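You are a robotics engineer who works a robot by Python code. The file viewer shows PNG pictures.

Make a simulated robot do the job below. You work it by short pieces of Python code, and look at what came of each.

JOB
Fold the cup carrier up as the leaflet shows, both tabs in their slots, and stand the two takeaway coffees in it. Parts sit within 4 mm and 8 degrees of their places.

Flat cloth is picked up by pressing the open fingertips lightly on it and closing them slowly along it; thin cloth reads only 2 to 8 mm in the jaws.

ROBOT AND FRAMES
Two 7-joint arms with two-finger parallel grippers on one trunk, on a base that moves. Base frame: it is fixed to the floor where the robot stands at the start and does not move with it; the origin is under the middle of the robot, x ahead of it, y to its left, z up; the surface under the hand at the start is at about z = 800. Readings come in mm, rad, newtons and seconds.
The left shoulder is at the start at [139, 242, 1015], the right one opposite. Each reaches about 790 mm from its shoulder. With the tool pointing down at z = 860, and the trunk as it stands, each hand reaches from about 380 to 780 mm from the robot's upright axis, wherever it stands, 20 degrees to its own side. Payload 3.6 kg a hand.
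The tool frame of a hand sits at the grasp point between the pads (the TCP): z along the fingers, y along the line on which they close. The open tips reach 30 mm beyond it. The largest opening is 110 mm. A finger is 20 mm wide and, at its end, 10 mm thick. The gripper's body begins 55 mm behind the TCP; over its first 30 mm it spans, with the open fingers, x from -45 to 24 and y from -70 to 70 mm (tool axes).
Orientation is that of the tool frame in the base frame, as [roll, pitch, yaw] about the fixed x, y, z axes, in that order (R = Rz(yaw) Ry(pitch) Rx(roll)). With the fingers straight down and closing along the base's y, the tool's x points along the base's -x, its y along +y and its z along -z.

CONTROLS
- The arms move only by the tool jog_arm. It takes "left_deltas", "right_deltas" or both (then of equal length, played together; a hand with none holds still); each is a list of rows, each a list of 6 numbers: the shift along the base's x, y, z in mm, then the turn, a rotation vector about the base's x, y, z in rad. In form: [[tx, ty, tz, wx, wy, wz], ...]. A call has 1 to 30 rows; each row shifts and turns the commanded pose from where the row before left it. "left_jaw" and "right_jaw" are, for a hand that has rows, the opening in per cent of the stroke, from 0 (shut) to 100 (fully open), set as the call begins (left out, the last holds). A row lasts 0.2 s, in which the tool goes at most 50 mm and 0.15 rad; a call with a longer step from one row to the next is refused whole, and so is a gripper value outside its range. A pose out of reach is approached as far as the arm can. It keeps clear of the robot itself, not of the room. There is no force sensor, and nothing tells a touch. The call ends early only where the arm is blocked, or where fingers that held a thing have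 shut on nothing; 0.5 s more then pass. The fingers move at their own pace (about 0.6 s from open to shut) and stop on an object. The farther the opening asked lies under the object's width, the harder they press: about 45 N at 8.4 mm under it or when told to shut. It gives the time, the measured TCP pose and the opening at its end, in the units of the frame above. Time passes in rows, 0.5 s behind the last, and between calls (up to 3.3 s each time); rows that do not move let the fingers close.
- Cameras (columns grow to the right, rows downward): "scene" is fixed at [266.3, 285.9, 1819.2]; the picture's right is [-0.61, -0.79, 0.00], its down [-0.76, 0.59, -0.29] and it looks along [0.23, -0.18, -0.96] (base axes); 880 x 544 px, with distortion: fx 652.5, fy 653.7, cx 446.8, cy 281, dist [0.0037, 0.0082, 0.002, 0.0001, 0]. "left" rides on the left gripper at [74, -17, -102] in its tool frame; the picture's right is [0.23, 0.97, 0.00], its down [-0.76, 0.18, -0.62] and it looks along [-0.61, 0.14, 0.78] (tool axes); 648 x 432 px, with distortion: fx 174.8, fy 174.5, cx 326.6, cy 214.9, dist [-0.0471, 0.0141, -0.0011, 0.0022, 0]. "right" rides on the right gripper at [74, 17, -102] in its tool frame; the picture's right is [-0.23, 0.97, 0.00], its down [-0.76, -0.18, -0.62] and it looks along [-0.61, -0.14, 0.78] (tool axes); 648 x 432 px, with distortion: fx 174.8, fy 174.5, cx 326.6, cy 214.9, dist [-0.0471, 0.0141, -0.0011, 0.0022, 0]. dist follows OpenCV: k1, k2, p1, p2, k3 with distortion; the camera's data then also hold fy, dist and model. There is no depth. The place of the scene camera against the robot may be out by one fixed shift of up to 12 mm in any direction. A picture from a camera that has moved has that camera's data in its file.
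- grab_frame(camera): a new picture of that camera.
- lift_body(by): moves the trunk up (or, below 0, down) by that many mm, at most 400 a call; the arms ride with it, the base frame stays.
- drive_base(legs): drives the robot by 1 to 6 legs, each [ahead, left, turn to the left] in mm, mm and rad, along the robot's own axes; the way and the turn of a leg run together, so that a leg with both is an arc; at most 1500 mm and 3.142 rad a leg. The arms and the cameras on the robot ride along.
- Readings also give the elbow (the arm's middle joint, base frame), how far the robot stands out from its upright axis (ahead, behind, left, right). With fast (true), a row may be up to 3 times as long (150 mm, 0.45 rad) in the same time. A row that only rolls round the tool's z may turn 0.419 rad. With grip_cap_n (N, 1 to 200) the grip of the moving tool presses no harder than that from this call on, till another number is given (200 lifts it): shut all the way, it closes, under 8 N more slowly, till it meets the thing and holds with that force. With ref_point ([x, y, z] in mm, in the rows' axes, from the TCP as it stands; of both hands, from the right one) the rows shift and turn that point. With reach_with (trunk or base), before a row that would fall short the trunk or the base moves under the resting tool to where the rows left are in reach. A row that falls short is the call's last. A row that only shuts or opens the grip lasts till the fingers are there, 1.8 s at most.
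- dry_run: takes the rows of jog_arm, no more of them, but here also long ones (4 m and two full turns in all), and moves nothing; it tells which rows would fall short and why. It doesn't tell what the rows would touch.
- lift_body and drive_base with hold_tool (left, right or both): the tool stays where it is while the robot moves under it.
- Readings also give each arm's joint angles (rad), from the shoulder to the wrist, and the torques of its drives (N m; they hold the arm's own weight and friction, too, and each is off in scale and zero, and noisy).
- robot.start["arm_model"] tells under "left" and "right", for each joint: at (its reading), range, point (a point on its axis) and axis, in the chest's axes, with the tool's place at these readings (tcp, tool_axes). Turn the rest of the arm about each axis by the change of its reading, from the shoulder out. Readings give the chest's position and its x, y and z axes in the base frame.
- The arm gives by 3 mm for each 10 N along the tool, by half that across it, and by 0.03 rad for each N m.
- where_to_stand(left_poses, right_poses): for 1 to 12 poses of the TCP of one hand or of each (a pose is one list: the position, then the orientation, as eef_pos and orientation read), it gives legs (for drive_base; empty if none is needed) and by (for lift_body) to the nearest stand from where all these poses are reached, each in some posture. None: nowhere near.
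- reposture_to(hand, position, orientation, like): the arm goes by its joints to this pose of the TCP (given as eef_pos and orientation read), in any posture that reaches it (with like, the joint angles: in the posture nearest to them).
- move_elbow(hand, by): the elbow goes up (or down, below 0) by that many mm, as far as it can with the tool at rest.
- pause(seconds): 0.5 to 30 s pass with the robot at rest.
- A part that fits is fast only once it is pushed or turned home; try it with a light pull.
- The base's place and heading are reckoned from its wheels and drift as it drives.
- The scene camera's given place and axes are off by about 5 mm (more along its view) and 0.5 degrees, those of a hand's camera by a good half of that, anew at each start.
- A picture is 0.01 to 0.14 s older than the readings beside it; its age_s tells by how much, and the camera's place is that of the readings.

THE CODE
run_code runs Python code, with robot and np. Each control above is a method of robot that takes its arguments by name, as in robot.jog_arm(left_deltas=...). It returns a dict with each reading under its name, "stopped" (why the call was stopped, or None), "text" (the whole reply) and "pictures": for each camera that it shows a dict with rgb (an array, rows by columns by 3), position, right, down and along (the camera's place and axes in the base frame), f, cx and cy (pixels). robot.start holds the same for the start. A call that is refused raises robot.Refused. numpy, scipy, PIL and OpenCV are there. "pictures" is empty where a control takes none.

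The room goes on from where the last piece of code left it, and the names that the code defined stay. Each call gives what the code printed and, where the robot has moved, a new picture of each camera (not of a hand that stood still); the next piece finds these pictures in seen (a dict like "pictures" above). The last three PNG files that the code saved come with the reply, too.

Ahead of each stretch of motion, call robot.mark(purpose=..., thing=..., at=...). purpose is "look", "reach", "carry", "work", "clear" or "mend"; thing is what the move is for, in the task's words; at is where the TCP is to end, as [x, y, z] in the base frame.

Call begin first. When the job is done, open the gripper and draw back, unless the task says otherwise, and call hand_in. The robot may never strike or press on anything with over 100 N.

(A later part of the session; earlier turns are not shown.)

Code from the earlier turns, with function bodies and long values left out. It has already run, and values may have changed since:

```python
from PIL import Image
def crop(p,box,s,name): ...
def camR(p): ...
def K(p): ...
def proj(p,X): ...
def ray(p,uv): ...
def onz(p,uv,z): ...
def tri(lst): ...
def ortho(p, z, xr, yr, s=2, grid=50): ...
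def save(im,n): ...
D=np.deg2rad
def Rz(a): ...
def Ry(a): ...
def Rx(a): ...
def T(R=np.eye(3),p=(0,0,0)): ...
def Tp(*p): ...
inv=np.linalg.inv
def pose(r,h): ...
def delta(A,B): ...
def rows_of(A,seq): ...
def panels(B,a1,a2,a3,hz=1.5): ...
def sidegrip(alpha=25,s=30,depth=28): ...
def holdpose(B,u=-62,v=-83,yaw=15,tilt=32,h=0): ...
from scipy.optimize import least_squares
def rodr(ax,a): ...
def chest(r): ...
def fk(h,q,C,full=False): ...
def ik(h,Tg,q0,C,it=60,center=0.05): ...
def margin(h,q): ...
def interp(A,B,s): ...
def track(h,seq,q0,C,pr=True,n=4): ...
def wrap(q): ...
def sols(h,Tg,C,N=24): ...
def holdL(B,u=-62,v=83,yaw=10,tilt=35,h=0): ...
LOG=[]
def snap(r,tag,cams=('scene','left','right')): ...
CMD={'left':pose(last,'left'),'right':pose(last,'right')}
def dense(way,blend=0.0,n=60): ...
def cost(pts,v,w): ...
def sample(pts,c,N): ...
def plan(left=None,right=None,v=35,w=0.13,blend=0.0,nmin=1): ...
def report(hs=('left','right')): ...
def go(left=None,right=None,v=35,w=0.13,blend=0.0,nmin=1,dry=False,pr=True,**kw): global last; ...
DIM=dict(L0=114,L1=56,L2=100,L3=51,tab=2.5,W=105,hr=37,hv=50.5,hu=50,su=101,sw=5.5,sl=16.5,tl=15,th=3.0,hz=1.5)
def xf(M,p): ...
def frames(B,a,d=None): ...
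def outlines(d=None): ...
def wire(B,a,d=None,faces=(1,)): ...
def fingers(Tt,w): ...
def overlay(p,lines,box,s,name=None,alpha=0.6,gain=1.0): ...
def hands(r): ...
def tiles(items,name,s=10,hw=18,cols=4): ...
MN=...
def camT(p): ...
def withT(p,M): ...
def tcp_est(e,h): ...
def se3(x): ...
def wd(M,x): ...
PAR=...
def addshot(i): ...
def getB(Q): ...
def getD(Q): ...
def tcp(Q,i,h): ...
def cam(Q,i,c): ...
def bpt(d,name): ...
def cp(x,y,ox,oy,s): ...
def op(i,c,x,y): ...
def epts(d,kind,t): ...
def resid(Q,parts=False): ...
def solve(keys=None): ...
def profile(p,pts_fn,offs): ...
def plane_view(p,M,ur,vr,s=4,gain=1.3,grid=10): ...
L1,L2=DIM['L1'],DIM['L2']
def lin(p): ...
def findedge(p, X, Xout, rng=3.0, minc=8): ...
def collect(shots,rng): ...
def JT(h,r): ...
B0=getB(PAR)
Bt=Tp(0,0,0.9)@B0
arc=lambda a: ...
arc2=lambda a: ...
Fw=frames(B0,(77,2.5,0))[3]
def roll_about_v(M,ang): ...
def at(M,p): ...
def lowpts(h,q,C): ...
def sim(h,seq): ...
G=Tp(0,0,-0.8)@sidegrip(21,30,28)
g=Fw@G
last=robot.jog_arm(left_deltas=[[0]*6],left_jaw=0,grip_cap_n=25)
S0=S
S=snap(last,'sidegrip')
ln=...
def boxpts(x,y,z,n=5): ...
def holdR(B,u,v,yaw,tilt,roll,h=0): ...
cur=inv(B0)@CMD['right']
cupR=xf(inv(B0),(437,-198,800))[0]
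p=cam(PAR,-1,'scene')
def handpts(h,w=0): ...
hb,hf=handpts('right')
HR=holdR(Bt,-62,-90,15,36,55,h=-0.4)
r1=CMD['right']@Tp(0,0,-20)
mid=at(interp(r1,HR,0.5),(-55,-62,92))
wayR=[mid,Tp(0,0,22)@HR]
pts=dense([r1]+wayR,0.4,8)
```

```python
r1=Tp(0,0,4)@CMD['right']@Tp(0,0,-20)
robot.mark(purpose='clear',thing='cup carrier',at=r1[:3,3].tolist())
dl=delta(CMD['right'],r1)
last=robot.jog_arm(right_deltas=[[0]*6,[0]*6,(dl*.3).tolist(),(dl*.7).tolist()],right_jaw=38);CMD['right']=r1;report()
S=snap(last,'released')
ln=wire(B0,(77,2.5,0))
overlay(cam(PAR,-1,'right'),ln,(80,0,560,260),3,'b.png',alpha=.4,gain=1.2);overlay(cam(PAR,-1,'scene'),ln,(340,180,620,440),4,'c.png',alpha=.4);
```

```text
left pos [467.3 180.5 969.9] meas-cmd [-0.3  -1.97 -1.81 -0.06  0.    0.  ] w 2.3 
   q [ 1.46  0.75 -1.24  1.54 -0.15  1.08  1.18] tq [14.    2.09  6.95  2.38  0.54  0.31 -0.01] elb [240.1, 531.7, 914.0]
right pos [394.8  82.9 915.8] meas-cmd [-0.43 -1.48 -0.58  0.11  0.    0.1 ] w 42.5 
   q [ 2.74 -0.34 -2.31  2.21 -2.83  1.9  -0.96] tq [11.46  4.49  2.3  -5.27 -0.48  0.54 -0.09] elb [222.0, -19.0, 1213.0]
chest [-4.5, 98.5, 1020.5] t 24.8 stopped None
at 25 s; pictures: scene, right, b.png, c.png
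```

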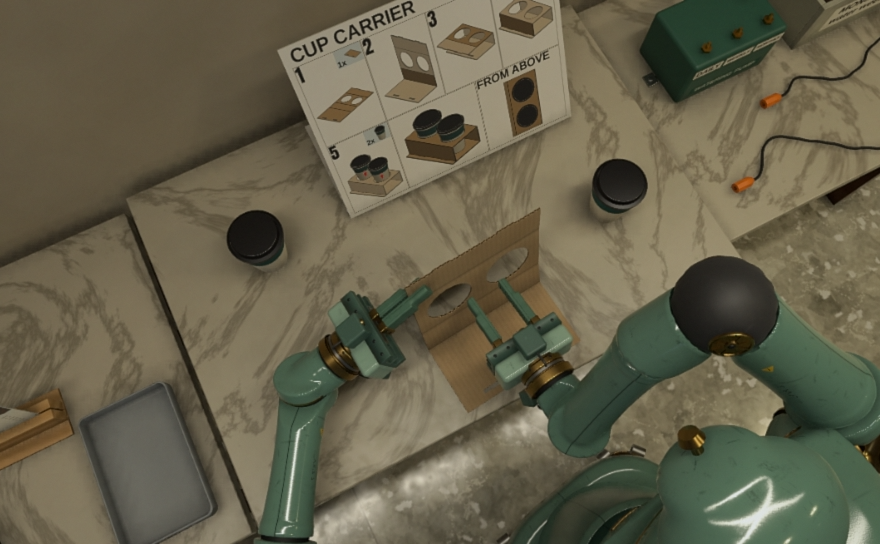

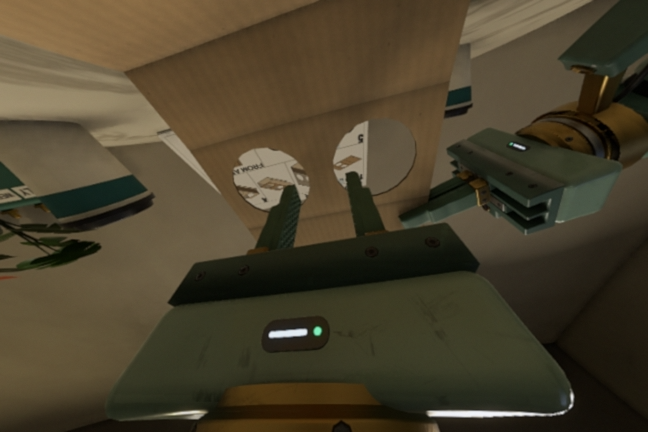

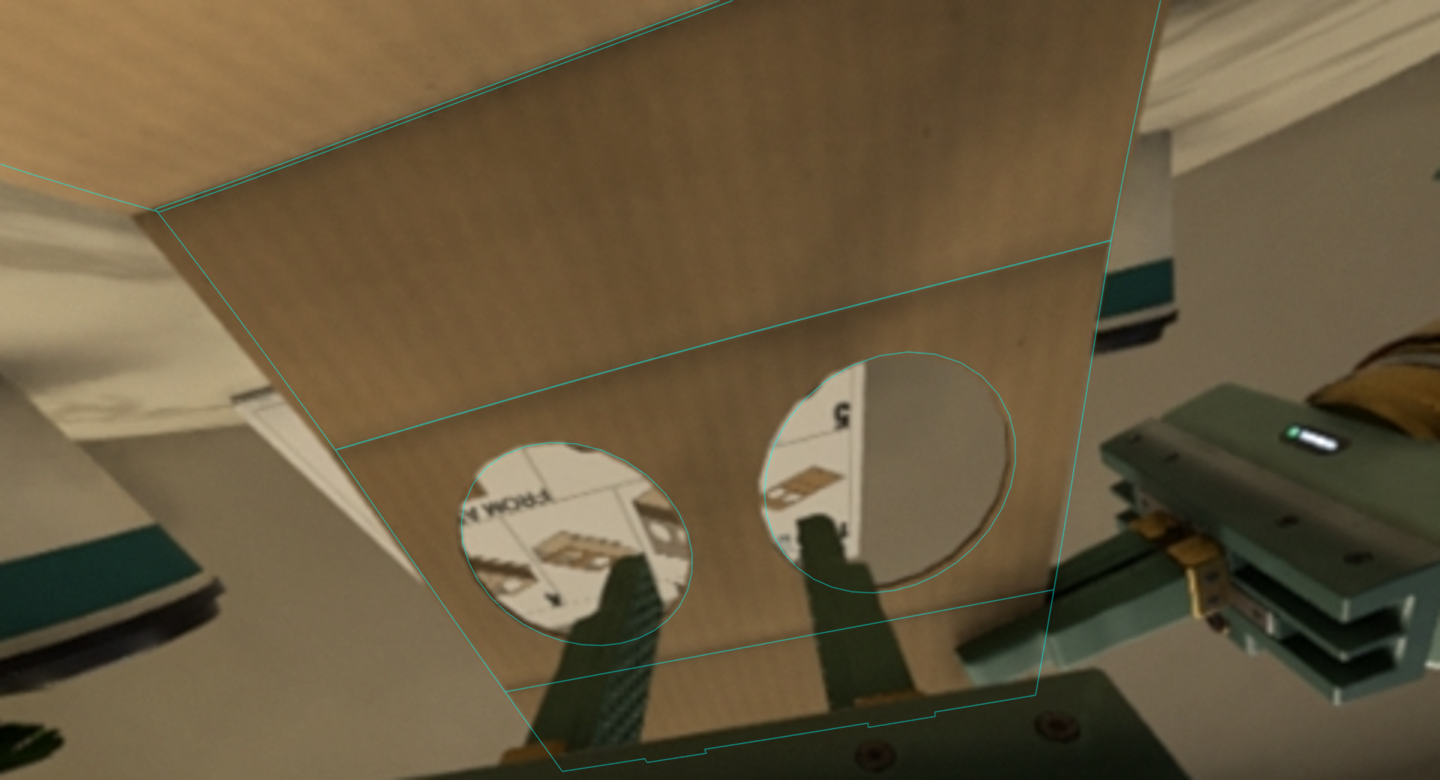

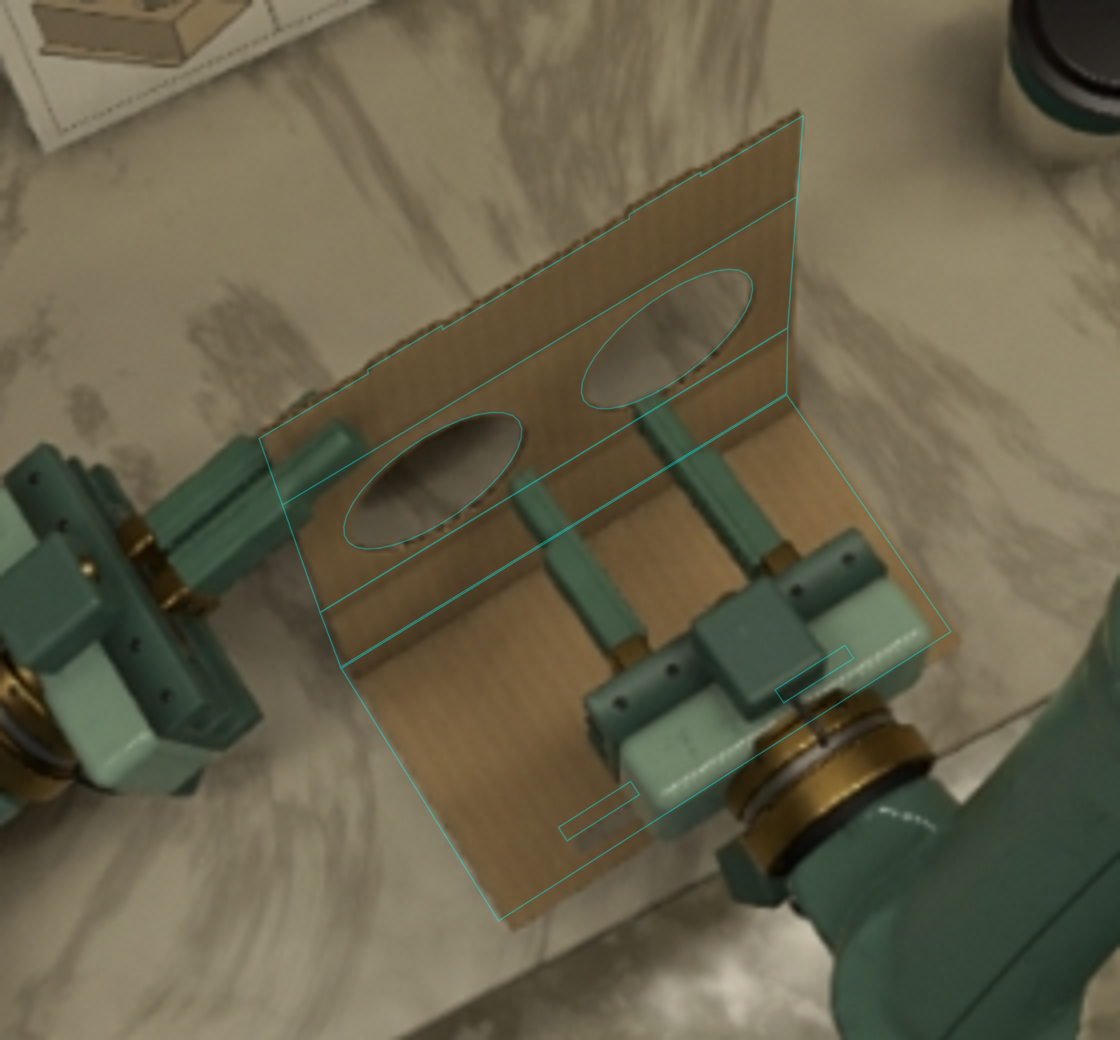

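```python
HR=holdR(Bt,-68,-90,15,36,55,h=-0.4)
mid=at(interp(r1,HR,0.5),(-58,-62,92))
robot.mark(purpose='reach',thing='base of the cup carrier',at=HR[:3,3].tolist())
go(right=[mid,Tp(0,0,16)@HR],blend=.45,v=25,right_jaw=0)
S=snap(last,'prehold')
ln=wire(B0@Tp(-7,0,0),(74,3,3))+fingers(tcp(PAR,-1,'right'),0)
overlay(cam(PAR,-1,'right'),ln,(160,0,648,280),3,'b.png',alpha=.4,gain=1.2);overlay(cam(PAR,-1,'scene'),ln,(340,180,620,440),4,'c.png',alpha=.4);
```

```text
rows 17
left pos [467.1 180.3 970.1] meas-cmd [-0.5  -2.17 -1.61 -0.12  0.01  0.24] w 2.3 
   q [ 1.46  0.75 -1.24  1.54 -0.15  1.07  1.18] tq [14.14  1.69  7.07  1.87  0.44  0.44 -0.06] elb [240.1, 531.7, 914.0]
right pos [338.8 -15.8 844.4] meas-cmd [ 1.58  0.06 -2.01  0.19  0.17 -0.25] w 1.0 
   q [ 2.13  1.12 -2.05  2.38 -1.93  0.43 -0.94] tq [11.39 -0.29  7.87 -0.79 -0.22 -0.83 -0.11] elb [167.4, -411.6, 1031.9]
chest [-4.7, 98.2, 1020.6] t 29.1 stopped None
at 29 s; pictures: scene, right, b.png, c.png
```

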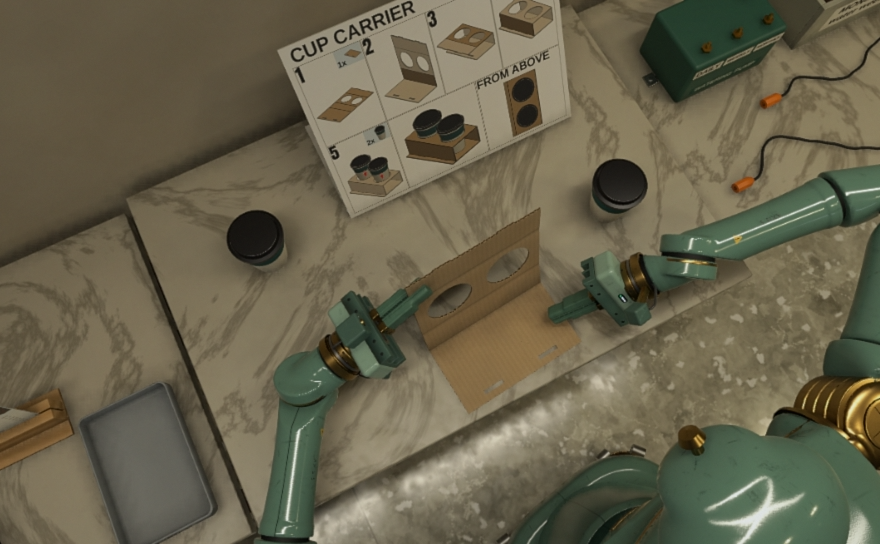

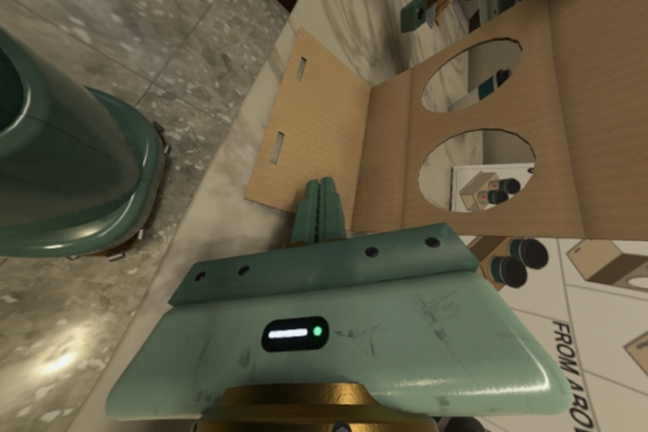

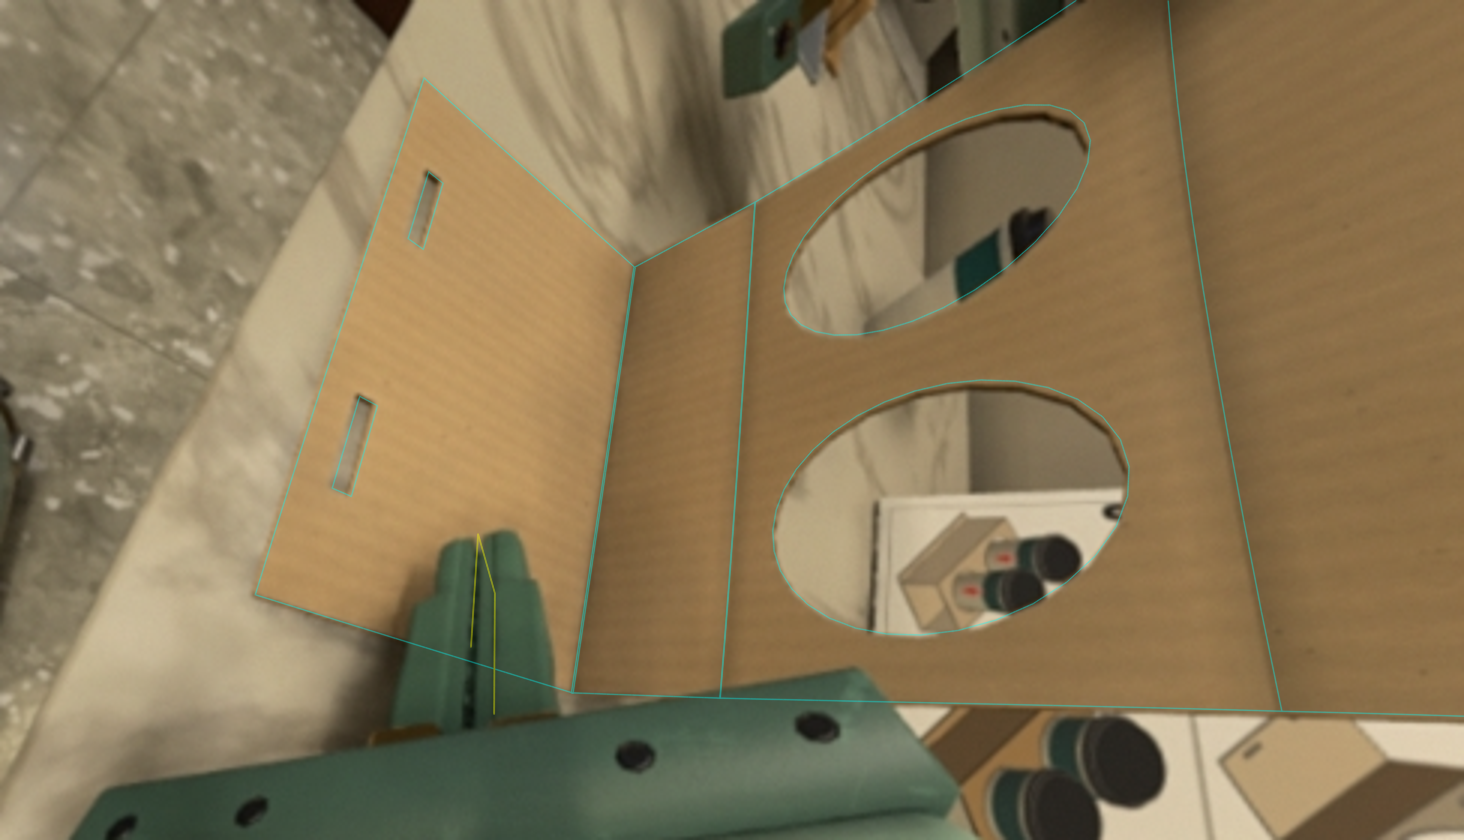

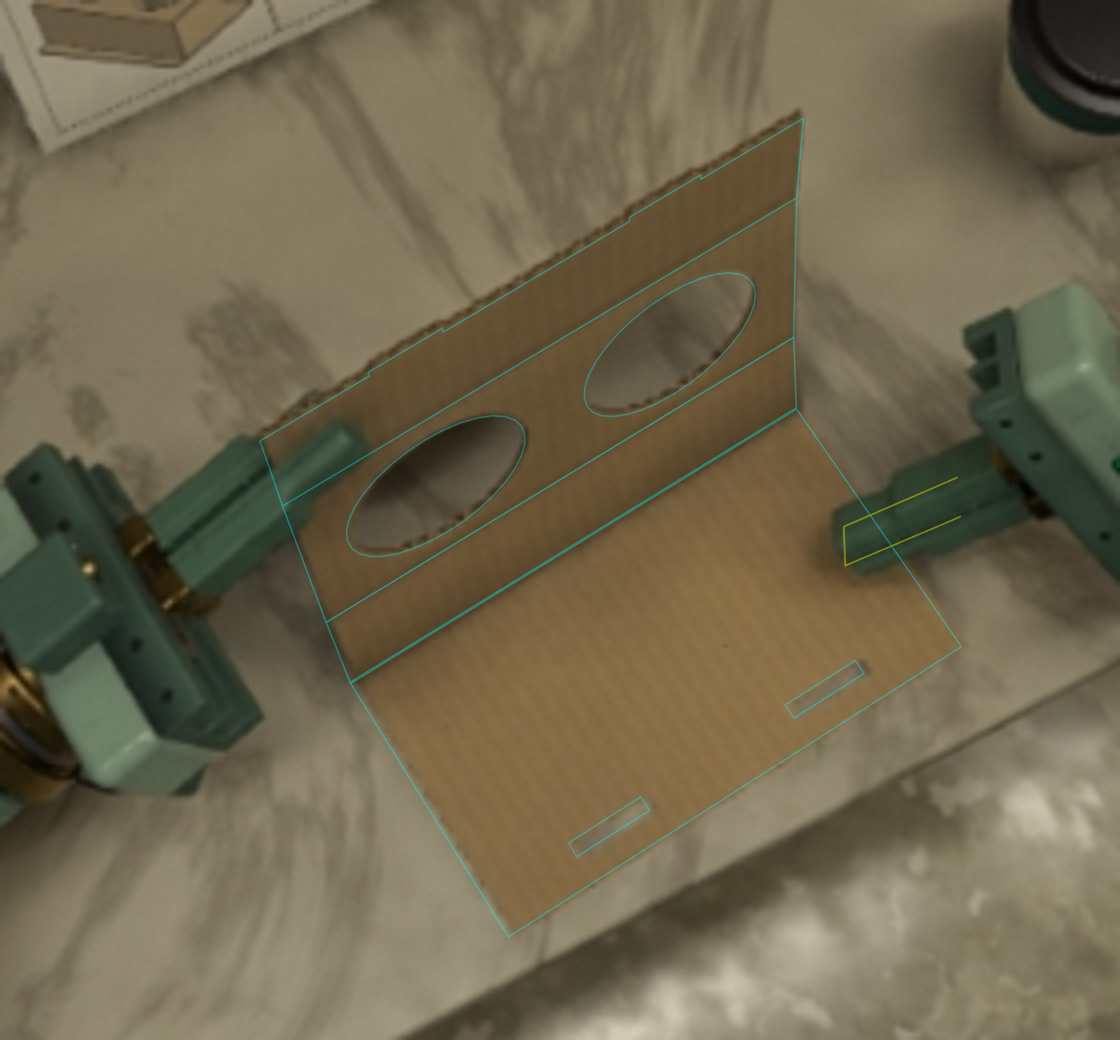

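```python
prevr=last
go(right=[Tp(0,-1,-0.5)@HR],v=7)
def force(h,r,r0):
    dt=np.array(r[h+'_joint torques'])-r0[h+'_joint torques'];return -np.linalg.lstsq(JT(h,r),dt,rcond=None)[0]
print('F',force('right',last,prevr),force('left',last,prevr))
S=snap(last,'hold')
def inside_panel(k,uv,d):
    u,v=uv[:,0],np.abs(uv[:,1]);ok=v<d['W']
    if k==0: return ok&(u>-d['L0'])&(u<0)&~((np.abs(u+d['su'])<d['sw']/2)&(np.abs(v-d['hv'])<d['sl']))
    if k==1: return ok&(u>0)&(u<d['L1'])
    if k==2: return ok&(u>0)&(u<d['L2'])&(np.hypot(u-d['hu'],v-d['hv'])>d['hr'])
    return ok&(u>0)&(u<d['L3']+d['tab']*(np.abs(v-d['hv'])<d['tl']))
def edges_of(d):
    W=d['W'];E=[]
    def seg(k,a,b,n,st=3):
        a=np.array(a,float);b=np.array(b,float);m=max(4,int(np.linalg.norm(b-a)/st));E.append((k,np.linspace(a,b,m),np.tile(np.array(n,float),(m,1))))
    for k,(u0,u1) in enumerate([(-d['L0'],0),(0,d['L1']),(0,d['L2']),(0,d['L3'])]):
        for s in(1,-1): seg(k,(u0+4,s*W),(u1-4,s*W),(0,s))
    seg(0,(-d['L0'],-W+4),(-d['L0'],W-4),(-1,0))
    for a,b in((-W+3,-68),(-32,32),(68,W-3)): seg(3,(d['L3'],a),(d['L3'],b),(1,0))
    t=np.arange(0,6.28,.08);c=np.c_[np.cos(t),np.sin(t)]
    for s in(1,-1): E.append((2,[d['hu'],s*d['hv']]+d['hr']*c,-c))
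    return E
def visible(X,o,F,k,d):
    vis=np.ones(len(X),bool)
    for j in range(4):
        if j==k: continue
        a=xf(inv(F[j]),X);b=xf(inv(F[j]),o)[0];s=a[:,2]/(a[:,2]-b[2]+1e-9);hit=a+(b-a)*s[:,None]
        for du,dv in((0,0),(4,4),(-4,-4),(4,-4),(-4,4)): vis&=~((s>0)&(s<1)&inside_panel(j,hit[:,:2]+[du,dv],d))
    return vis
TK=2.5
def fitstate(i,Bg,ag,cams=('right','scene'),rngs=(4,2.5,1.5),free_hz=False,flat=True,pr=True):
    i%=len(LOG);hs=[c for c in cams if c!='scene']
    x=np.r_[np.zeros(6),ag,DIM['hz'],np.zeros(6*len(hs))];x0=x.copy()
    sg=np.r_[10,10,.4 if flat else 5,*([.15 if flat else 3]*2),3,8,8,8,2 if free_hz else .01,np.tile([.8,.8,.7,.12,.12,.12],len(hs))]
    for c in cams: lin(LOG[i]['pics'][c])
    base={c:cam(PAR,i,c) for c in cams}
    def un(x):
        d={**DIM,'hz':x[9]};B=Bg@Tp(-55,0,0)@se3(x[:6])@Tp(55,0,0)
        ps={c:(withT(base[c],wd(camT(base[c]),x[10+6*hs.index(c):16+6*hs.index(c)])) if c in hs else base[c]) for c in cams}
        return B,x[6:9],d,ps
    for rng in rngs:
        B,a,d,ps=un(x);F=frames(B,a,d);obs=[]
        for c in cams:
            p=ps[c]
            for k,uvp,n in edges_of(d):
                zf=3.0 if xf(inv(F[k]),p['position'])[0][2]>0 else 3.0-TK
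                L=np.c_[uvp,np.full(len(uvp),zf)];X=xf(F[k],L-[0,0,d['hz']]);Xo=xf(F[k],L-[0,0,d['hz']]+np.c_[n,0*n[:,0]])
                uv,nn,ok=findedge(p,X,Xo,rng);ok&=visible(X,p['position'],F,k,d)
                if ok.sum()>2: obs.append((c,k,L[ok],uv[ok],nn[ok]))
        def res(x):
            B,a,d,ps=un(x);F=frames(B,a,d)
            return np.concatenate([((proj(ps[c],xf(F[k],L-[0,0,d['hz']]))-uv)*n).sum(1)/.6 for c,k,L,uv,n in obs]+[(x-x0)/sg])
        r=least_squares(res,x,loss='cauchy',f_scale=1.5,max_nfev=15);x=r.x
    B,a,d,ps=un(x);sd=np.sqrt(np.diag(np.linalg.pinv(r.jac.T@r.jac)))
    if pr: print('dB',x[:6],'ang',a,'+-',sd[6:9],'hz',x[9].round(2),'cam',x[10:],'n',len(r.fun),'med',np.median(np.abs(r.fun)).round(2))
    return B,a,d,ps
B1,a,d,ps=fitstate(-1,B0@Tp(-7,-1.5,0),(74,3,3),free_hz=True)
Ge=inv(frames(B1,a,d)[3]@Tp(0,0,DIM['hz']-d['hz']))@tcp(PAR,-1,'left');print(delta(G,Ge)*[1,1,1,57.3,57.3,57.3])
ln=wire(B1,a,d)
overlay(ps['right'],ln,(160,0,648,280),3,'b.png',alpha=.4,gain=1.2);
for i,ag in((6,(77,2.5,0)),(7,(77,2.5,0))): fitstate(i,B0,ag,cams=('right','left','scene'),free_hz=True)
```

```text
rows 4
left pos [466.9 180.  970.1] meas-cmd [-0.7  -2.47 -1.61  0.03  0.03  0.22] w 2.3 
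   q [ 1.45  0.75 -1.24  1.54 -0.16  1.07  1.18] tq [15.45  2.5   8.12  2.14  0.98  0.56  0.03] elb [240.7, 531.9, 914.4]
right pos [338.6 -17.7 830.9] meas-cmd [ 1.38 -0.84  0.99  0.29 -0.08 -0.21] w 0.1 
   q [ 2.1   1.11 -2.08  2.37 -1.98  0.38 -0.91] tq [ 9.17 -0.84  5.92 -2.   -0.25  0.06  0.02] elb [170.7, -414.1, 1029.1]
chest [-6.4, 98.1, 1022.2] t 30.3 stopped None
F [-2.76 -2.67  7.87] [ 0.53 -2.2  -2.42]
dB [-1.97 -0.2  -0.08  0.29 -0.2   0.21] ang [71.29  4.8   0.62] +- [0.43 0.38 0.34] hz 1.77 cam [-0.86 -1.08 -0.69  0.07 -0.11 -0.02] n 740 med 0.35
[ 0.85 -0.28  2.52 -0.07 -2.55  0.17]
dB [ 0.84 -0.38  0.03 -0.23 -1.65 -0.12] ang [74.09  5.09 -4.23] +- [0.46 0.39 0.43] hz 2.03 cam [-0.19 -0.74 -3.16 -0.36 -1.12  0.01 -1.01 -0.42  1.    0.08 -0.99 -0.07] n 752 med 0.39
dB [-2.33 -0.16  1.7   0.01  0.05 -0.2 ] ang [73.01  6.38 -1.1 ] +- [0.35 0.39 0.34] hz 2.11 cam [-0.78 -0.18 -0.42 -0.01 -0.1  -0.03  1.54 -0.52 -0.25  0.2   0.18  0.01] n 715 med 0.39
at 30 s; pictures: scene, right, b.png
```

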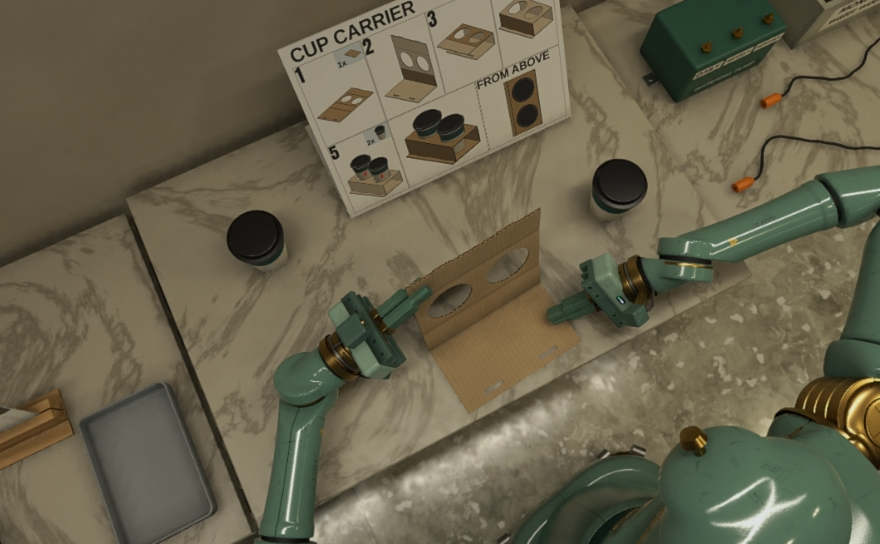

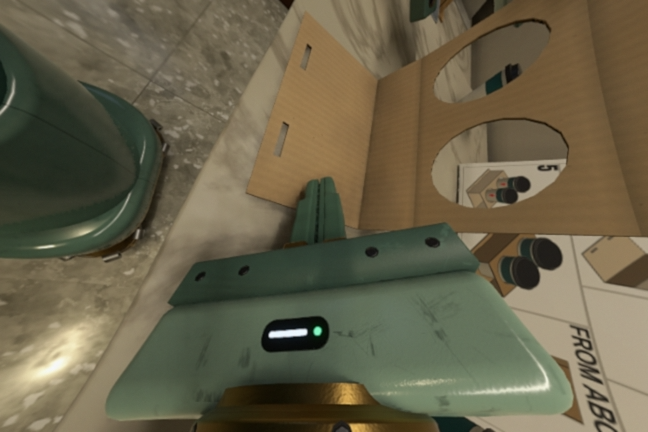

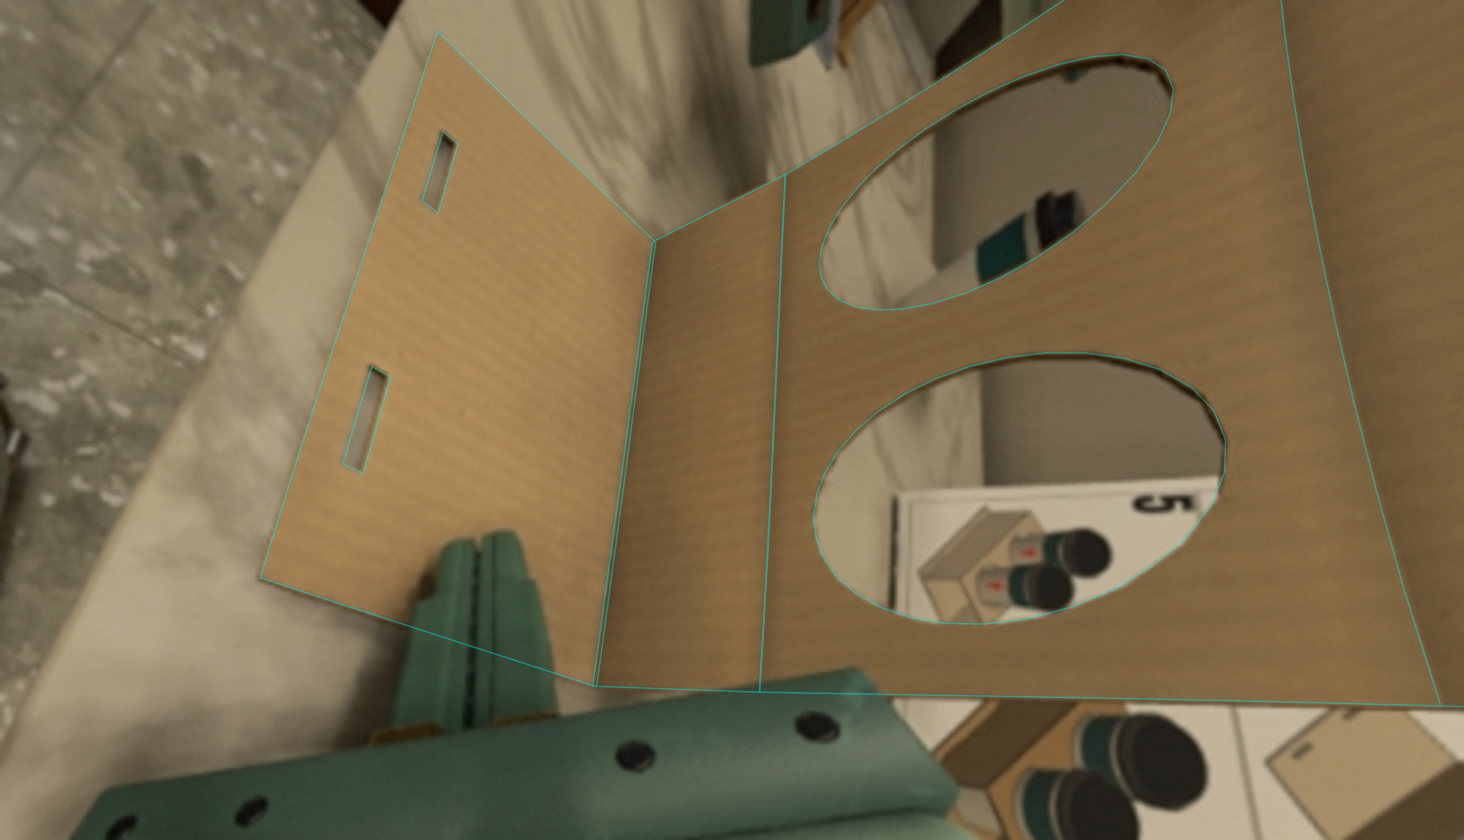

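```python
DIM['hz']=1.75
yaw=np.arctan2(B1[1,0],B1[0,0]);B1=T(Rz(yaw),(*B1[:2,3],798.9));print(B1,np.degrees(yaw))
off=np.mean([delta(CMD['left'],tcp(PAR,i,'left')) for i in (8,9,10,11)],0);print(off*[1,1,1,57.3,57.3,57.3])
CMD['left']=Tp(*off[:3])@CMD['left']
Bc=Tp(0,0,0.3)@B1
Gm=inv(frames(Bc,(71.3,4.8,3.3))[3])@CMD['left'];G=sidegrip(21,30,28);dg=delta(G,Gm);print(dg*[1,1,1,57.3,57.3,57.3])
G=Tp(dg[0],dg[1],0)@G
from scipy.interpolate import PchipInterpolator
def foldpath(keys,n=30):
    keys=np.array(keys,float);s=np.r_[0,np.cumsum(np.abs(np.diff(keys,axis=0)).sum(1))]
    return PchipInterpolator(s,keys)(np.linspace(0,s[-1],n+1)[1:])
def FP(a): return frames(Bc,a)[3]@G
keys=[(72,5.5,2),(90,9,2),(100,16,2),(101,32,3),(97,47,9),(92,59,20),(90,67,37),(90,72,63),(90,77,90)]
hbL,hfL=handpts('left',2.5)
for a in keys: print(a,'minz',xf(FP(a),hbL)[:,2].min().round(),delta(CMD['left'],FP(a))[:3])
go([FP(a) for a in foldpath(keys)],dry=True)
robot.mark(purpose='work',thing='cup carrier',at=FP((90,90,90))[:3,3].tolist())
go([FP(a) for a in foldpath(keys[:4],20)],v=18,w=0.11)
S=snap(last,'fold1')
Bx,a,d,ps=fitstate(-1,B1,keys[3])
print(delta(G,inv(frames(Bx,a,d)[3])@tcp(PAR,-1,'left'))*[1,1,1,57.3,57.3,57.3])
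overlay(ps['right'],wire(Bx,a,d),(160,0,648,280),3,'b.png',alpha=.4,gain=1.2);
```

```text
[[  1.     0.1    0.   413.28]
 [ -0.1    1.    -0.    80.94]
 [ -0.     0.     1.   798.9 ]
 [  0.     0.     0.     1.  ]] -5.590088056491167
[-0.93 -1.29 -1.01 -0.06 -0.03  0.09]
[ 1.69 -0.04  2.07 -0.2  -0.1  -0.04]
(72, 5.5, 2) minz 838.0 [-1.01  0.1   0.39]
(90, 9, 2) minz 839.0 [-62.66   6.13   4.18]
(100, 16, 2) minz 831.0 [-105.93   10.37   -7.58]
(101, 32, 3) minz 825.0 [-136.25   13.34  -28.39]
(97, 47, 9) minz 831.0 [-148.67   14.55  -47.15]
(92, 59, 20) minz 841.0 [-152.44   14.92  -63.27]
(90, 67, 37) minz 834.0 [-154.72   15.14  -80.95]
(90, 72, 63) minz 830.0 [-152.27   14.9   -98.84]
(90, 77, 90) minz 833.0 [-144.54   14.15 -112.82]
26 every row is in reach
rows 11
left pos [331.2 196.3 942.4] meas-cmd [ 0.79  1.78  0.1  -0.32  0.04 -0.46] w 2.3 
   q [ 1.23  0.9  -1.08  1.87 -0.5   1.28  0.3 ] tq [11.03  4.27  6.25  1.85  0.34 -0.49 -0.1 ] elb [187.8, 567.5, 891.2]
right pos [337.5 -16.9 831.9] meas-cmd [ 0.28 -0.04  1.99  0.1  -0.06 -0.07] w 0.1 
   q [ 2.1   1.11 -2.08  2.37 -1.98  0.38 -0.91] tq [ 9.73 -0.79  6.16 -1.9  -0.13 -0.2  -0.09] elb [167.9, -410.6, 1032.3]
chest [-6.5, 98.2, 1022.0] t 32.9 stopped None
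dB [ 5.93  0.61 -0.29  0.06  0.14 -0.3 ] ang [117.07  10.3    8.07] +- [0.19 0.25 0.36] hz 1.75 cam [-2.74 -0.56 -0.56 -0.01 -0.15 -0.26] n 495 med 0.31
[-1.07  0.75  0.99  0.15 -0.66  0.31]
at 33 s; pictures: scene, left, b.png
```

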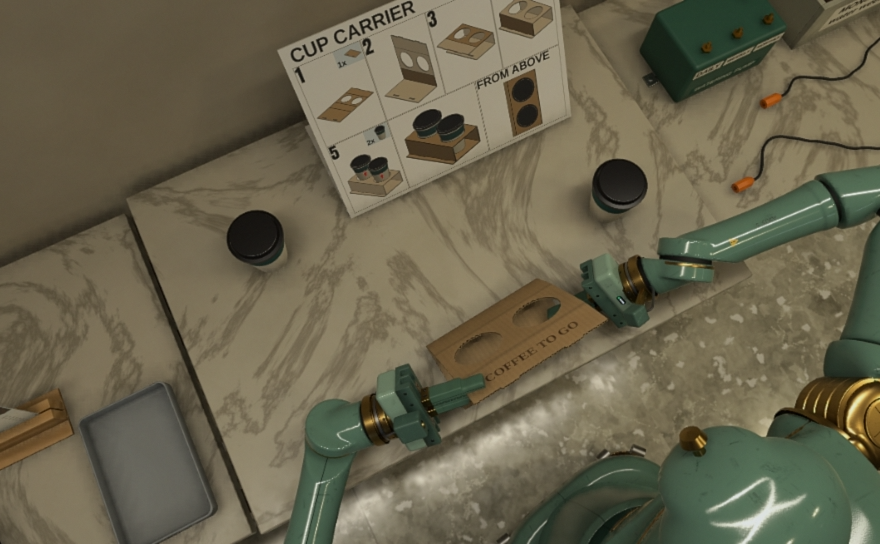

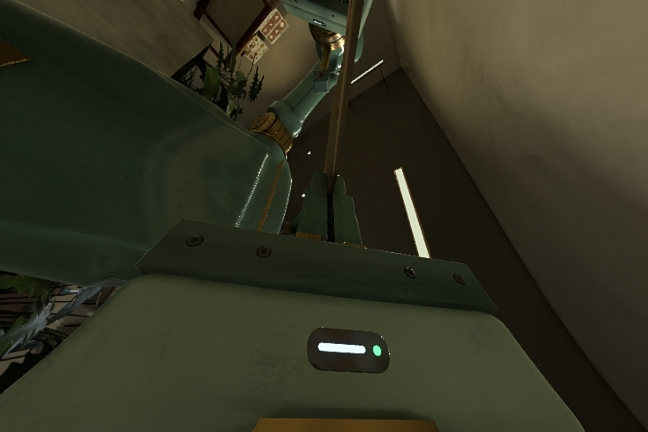

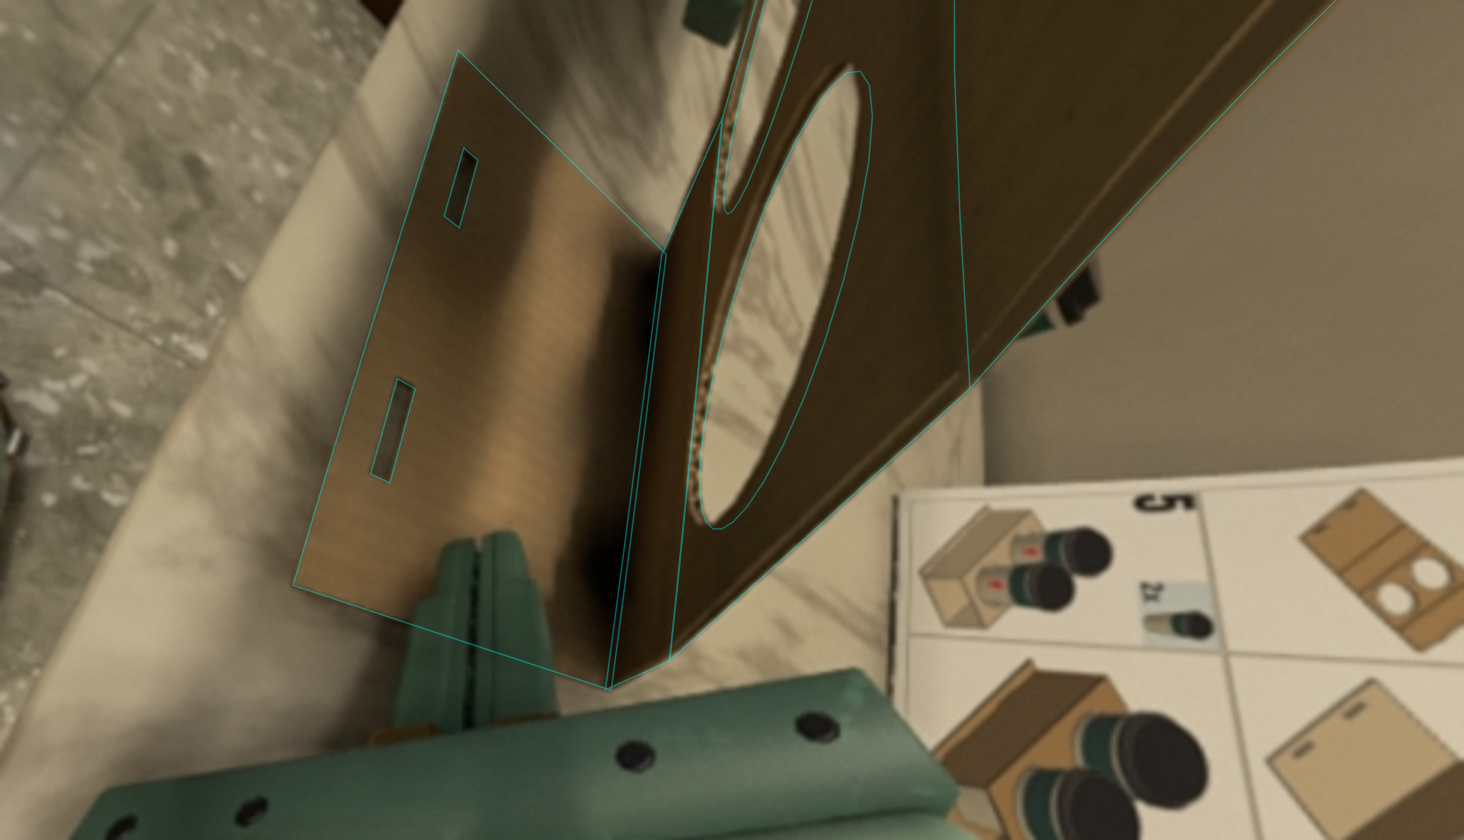

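```python
def gfeat(h,r):
    E,pts,axs=fk(h,r[h+'_joint angles'],chest(r),True);a6=axs[5]*np.sign(axs[5]@(pts[3]-pts[5]))
    ms=[(3,pts[3]),(5,pts[5]),(5,pts[4]),(7,xf(E,(0,0,-90))[0]),(7,xf(E,(50,0,-90))[0]),(6,pts[5]+30*a6)]
    A=np.zeros((7,len(ms)))
    for k,(n,p) in enumerate(ms):
        for j in range(n): A[j,k]=np.cross(axs[j],p-pts[j])[2]/1000*9.81
    O=np.zeros((7,14));O[:,(0 if h=='left' else 7):(7 if h=='left' else 14)]=np.eye(7)
    return np.c_[A,O]
free=[('left',i) for i in(0,1,2,7,9,10)]+[('right',i) for i in(0,1,2,5,9,10)]
WJ=np.array([1/.6,1/.5,1/.4,1/.4,1/.2,1/.2,1/.08])
A=np.concatenate([gfeat(h,LOG[i]['r'])*WJ[:,None] for h,i in free]);y=np.concatenate([np.array(LOG[i]['r'][h+'_joint torques'])*WJ for h,i in free])
reg=np.diag(np.r_[np.full(6,.3),WJ*1.5,WJ*1.5]);GP=np.linalg.lstsq(np.r_[A,reg],np.r_[y,np.zeros(20)],rcond=None)[0];print(GP,np.std(A@GP-y))
def ext(h,r=None):
    r=r or last;dt=np.array(r[h+'_joint torques'])-gfeat(h,r)@GP
    return -np.linalg.lstsq(JT(h,r)*WJ[:,None],dt*WJ,rcond=None)[0]
for e in LOG: print(e['tag'],ext('left',e['r']),ext('right',e['r']))
```

```text
[ 0.32  0.88  2.92  1.27 -0.32 -0.37 -1.29 -0.07 -0.82  0.01 -0.02 -0.03  0.02  1.25 -0.17  0.57 -1.57 -0.05  0.05 -0.03] 1.0361092206397404
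start [0.76 0.56 0.69] [-0.24  0.64 -2.06]
driven [0.45 0.44 1.82] [-0.66  0.63 -0.78]
hover [-0.54  0.39  0.74] [ 0.29  0.95 -3.59]
down [-1.41  1.1  12.81] [-0.13  0.9   0.02]
pinched [-0.93  1.27 12.52] [-1.09 -0.1   5.34]
lift35 [-1.17  1.58 12.93] [ 2.45  0.26 -3.38]
lift80 [-0.93  0.95 12.55] [3.52 0.53 0.4 ]
preside [0.38 0.01 1.11] [-1.63 -0.7   2.57]
sidegrip [0.4  0.79 1.98] [-1.26 -1.24  2.23]
released [ 0.46 -0.6   1.09] [-1.89 -0.85  1.17]
prehold [ 0.17 -0.4   0.98] [ 1.01  2.45 -1.81]
hold [-0.09 -1.88 -1.36] [-2.42 -0.72  6.46]
fold1 [-2.63  0.47  2.72] [-2.16 -0.58  5.15]
at 33 s; pictures: none, as the robot has not moved
```

```python
B1=B1@Tp(-55,0,0)@se3([6.5,0.6,0,0,0,-0.2])@Tp(55,0,0);Bc=Tp(0,0,0.3)@B1
G=Tp(-0.8,0.3,0.3)@G
def ikchain(Fm,B):
    M=inv(B)@Fm;ph=np.degrees(np.arctan2(M[2,0],M[0,0]))%360;p=np.array([M[0,3],M[2,3]-DIM['hz']]);r=np.linalg.norm(p)
    a2=np.arccos(np.clip((r*r-L1**2-L2**2)/(2*L1*L2),-1,1));a1=np.arctan2(p[1],p[0])-np.arctan2(L2*np.sin(a2),L1+L2*np.cos(a2));return np.array([np.degrees(a1),np.degrees(a2),ph-np.degrees(a1+a2)]),r
print(ikchain(CMD['left']@inv(G),Bc))
keys=[(116,12,8),(114,31,23),(110,48,40),(102,62,60),(95,72,77),(91,80,88)]
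for a in keys: print(a,'minz',xf(FP(a),hbL)[:,2].min().round(),delta(CMD['left'],FP(a))[:3])
r=go([FP(a) for a in foldpath(keys)],dry=True)
if 'every row' in r['text']:
    Sq,N=plan([FP(a) for a in foldpath(keys)],v=14,w=0.11)
    L=[[0]*6]+rows_of(CMD['left'],Sq['left']);R=[[0,0,-3.0,0,0,0]]+[[0]*6]*N
    last=robot.jog_arm(left_deltas=L,right_deltas=R);CMD['left']=Sq['left'][-1];CMD['right']=Tp(0,0,-3)@CMD['right'];report()
    print(ext('left'),ext('right'))
    S=snap(last,'fold2')
    Bx,a,d,ps=fitstate(-1,B1,keys[-1],cams=('right','left','scene'))
    print(delta(G,inv(frames(Bx,a,d)[3])@tcp(PAR,-1,'left'))*[1,1,1,57.3,57.3,57.3])
    overlay(ps['right'],wire(Bx,a,d),(200,0,480,260),4.5,'b.png',alpha=.4,gain=1.3);overlay(ps['left'],wire(Bx,a,d),(60,0,420,260),4,'a.png',alpha=.4,gain=1.3);
```

```text
(array([114.5 ,  14.37,   7.13]), np.float64(153.48777332904618))
(116, 12, 8) minz 825.0 [0.36 1.03 0.33]
(114, 31, 23) minz 843.0 [-23.14   3.41 -30.12]
(110, 48, 40) minz 828.0 [-29.62   4.07 -58.92]
(102, 62, 60) minz 825.0 [-20.92   3.18 -74.38]
(95, 72, 77) minz 832.0 [ -9.93   2.07 -82.47]
(91, 80, 88) minz 827.0 [ -2.46   1.31 -90.69]
19 every row is in reach
left pos [326.  199.9 854.9] meas-cmd [-1.95  4.06  3.29 -1.41  0.02 -1.85] w 4.6 
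   q [ 1.11  0.97 -0.92  2.04 -1.23  1.16 -1.26] tq [ 9.37  2.58  5.29  0.54 -0.94 -2.32  0.25] elb [162.1, 583.5, 887.9]
right pos [340.6 -20.9 828.4] meas-cmd [ 3.38 -4.04  1.49  0.01 -0.61 -0.74] w 0.0 
   q [ 2.09  1.12 -2.08  2.37 -2.    0.39 -0.9 ] tq [ 7.8  -3.58  4.94  4.36  0.59 -0.51  0.05] elb [170.1, -412.8, 1027.6]
chest [-7.1, 98.1, 1021.4] t 37.7 stopped None
[-9.25 11.65  7.98] [ 9.61 -4.61  3.92]
dB [ -3.91  -5.73 -11.23  -1.15   9.09  -1.34] ang [92.67 87.22 86.71] +- [0.64 0.58 0.51] hz 1.75 cam [  2.05  -0.02 -21.57  -0.05   1.33  -0.17   1.37  -6.64 -21.08   0.09  -0.04   0.06] n 266 med 0.99
[-24.18   7.01 -12.74   0.63  -1.59  -0.  ]
at 38 s; pictures: scene, right, left, b.png, a.png
```

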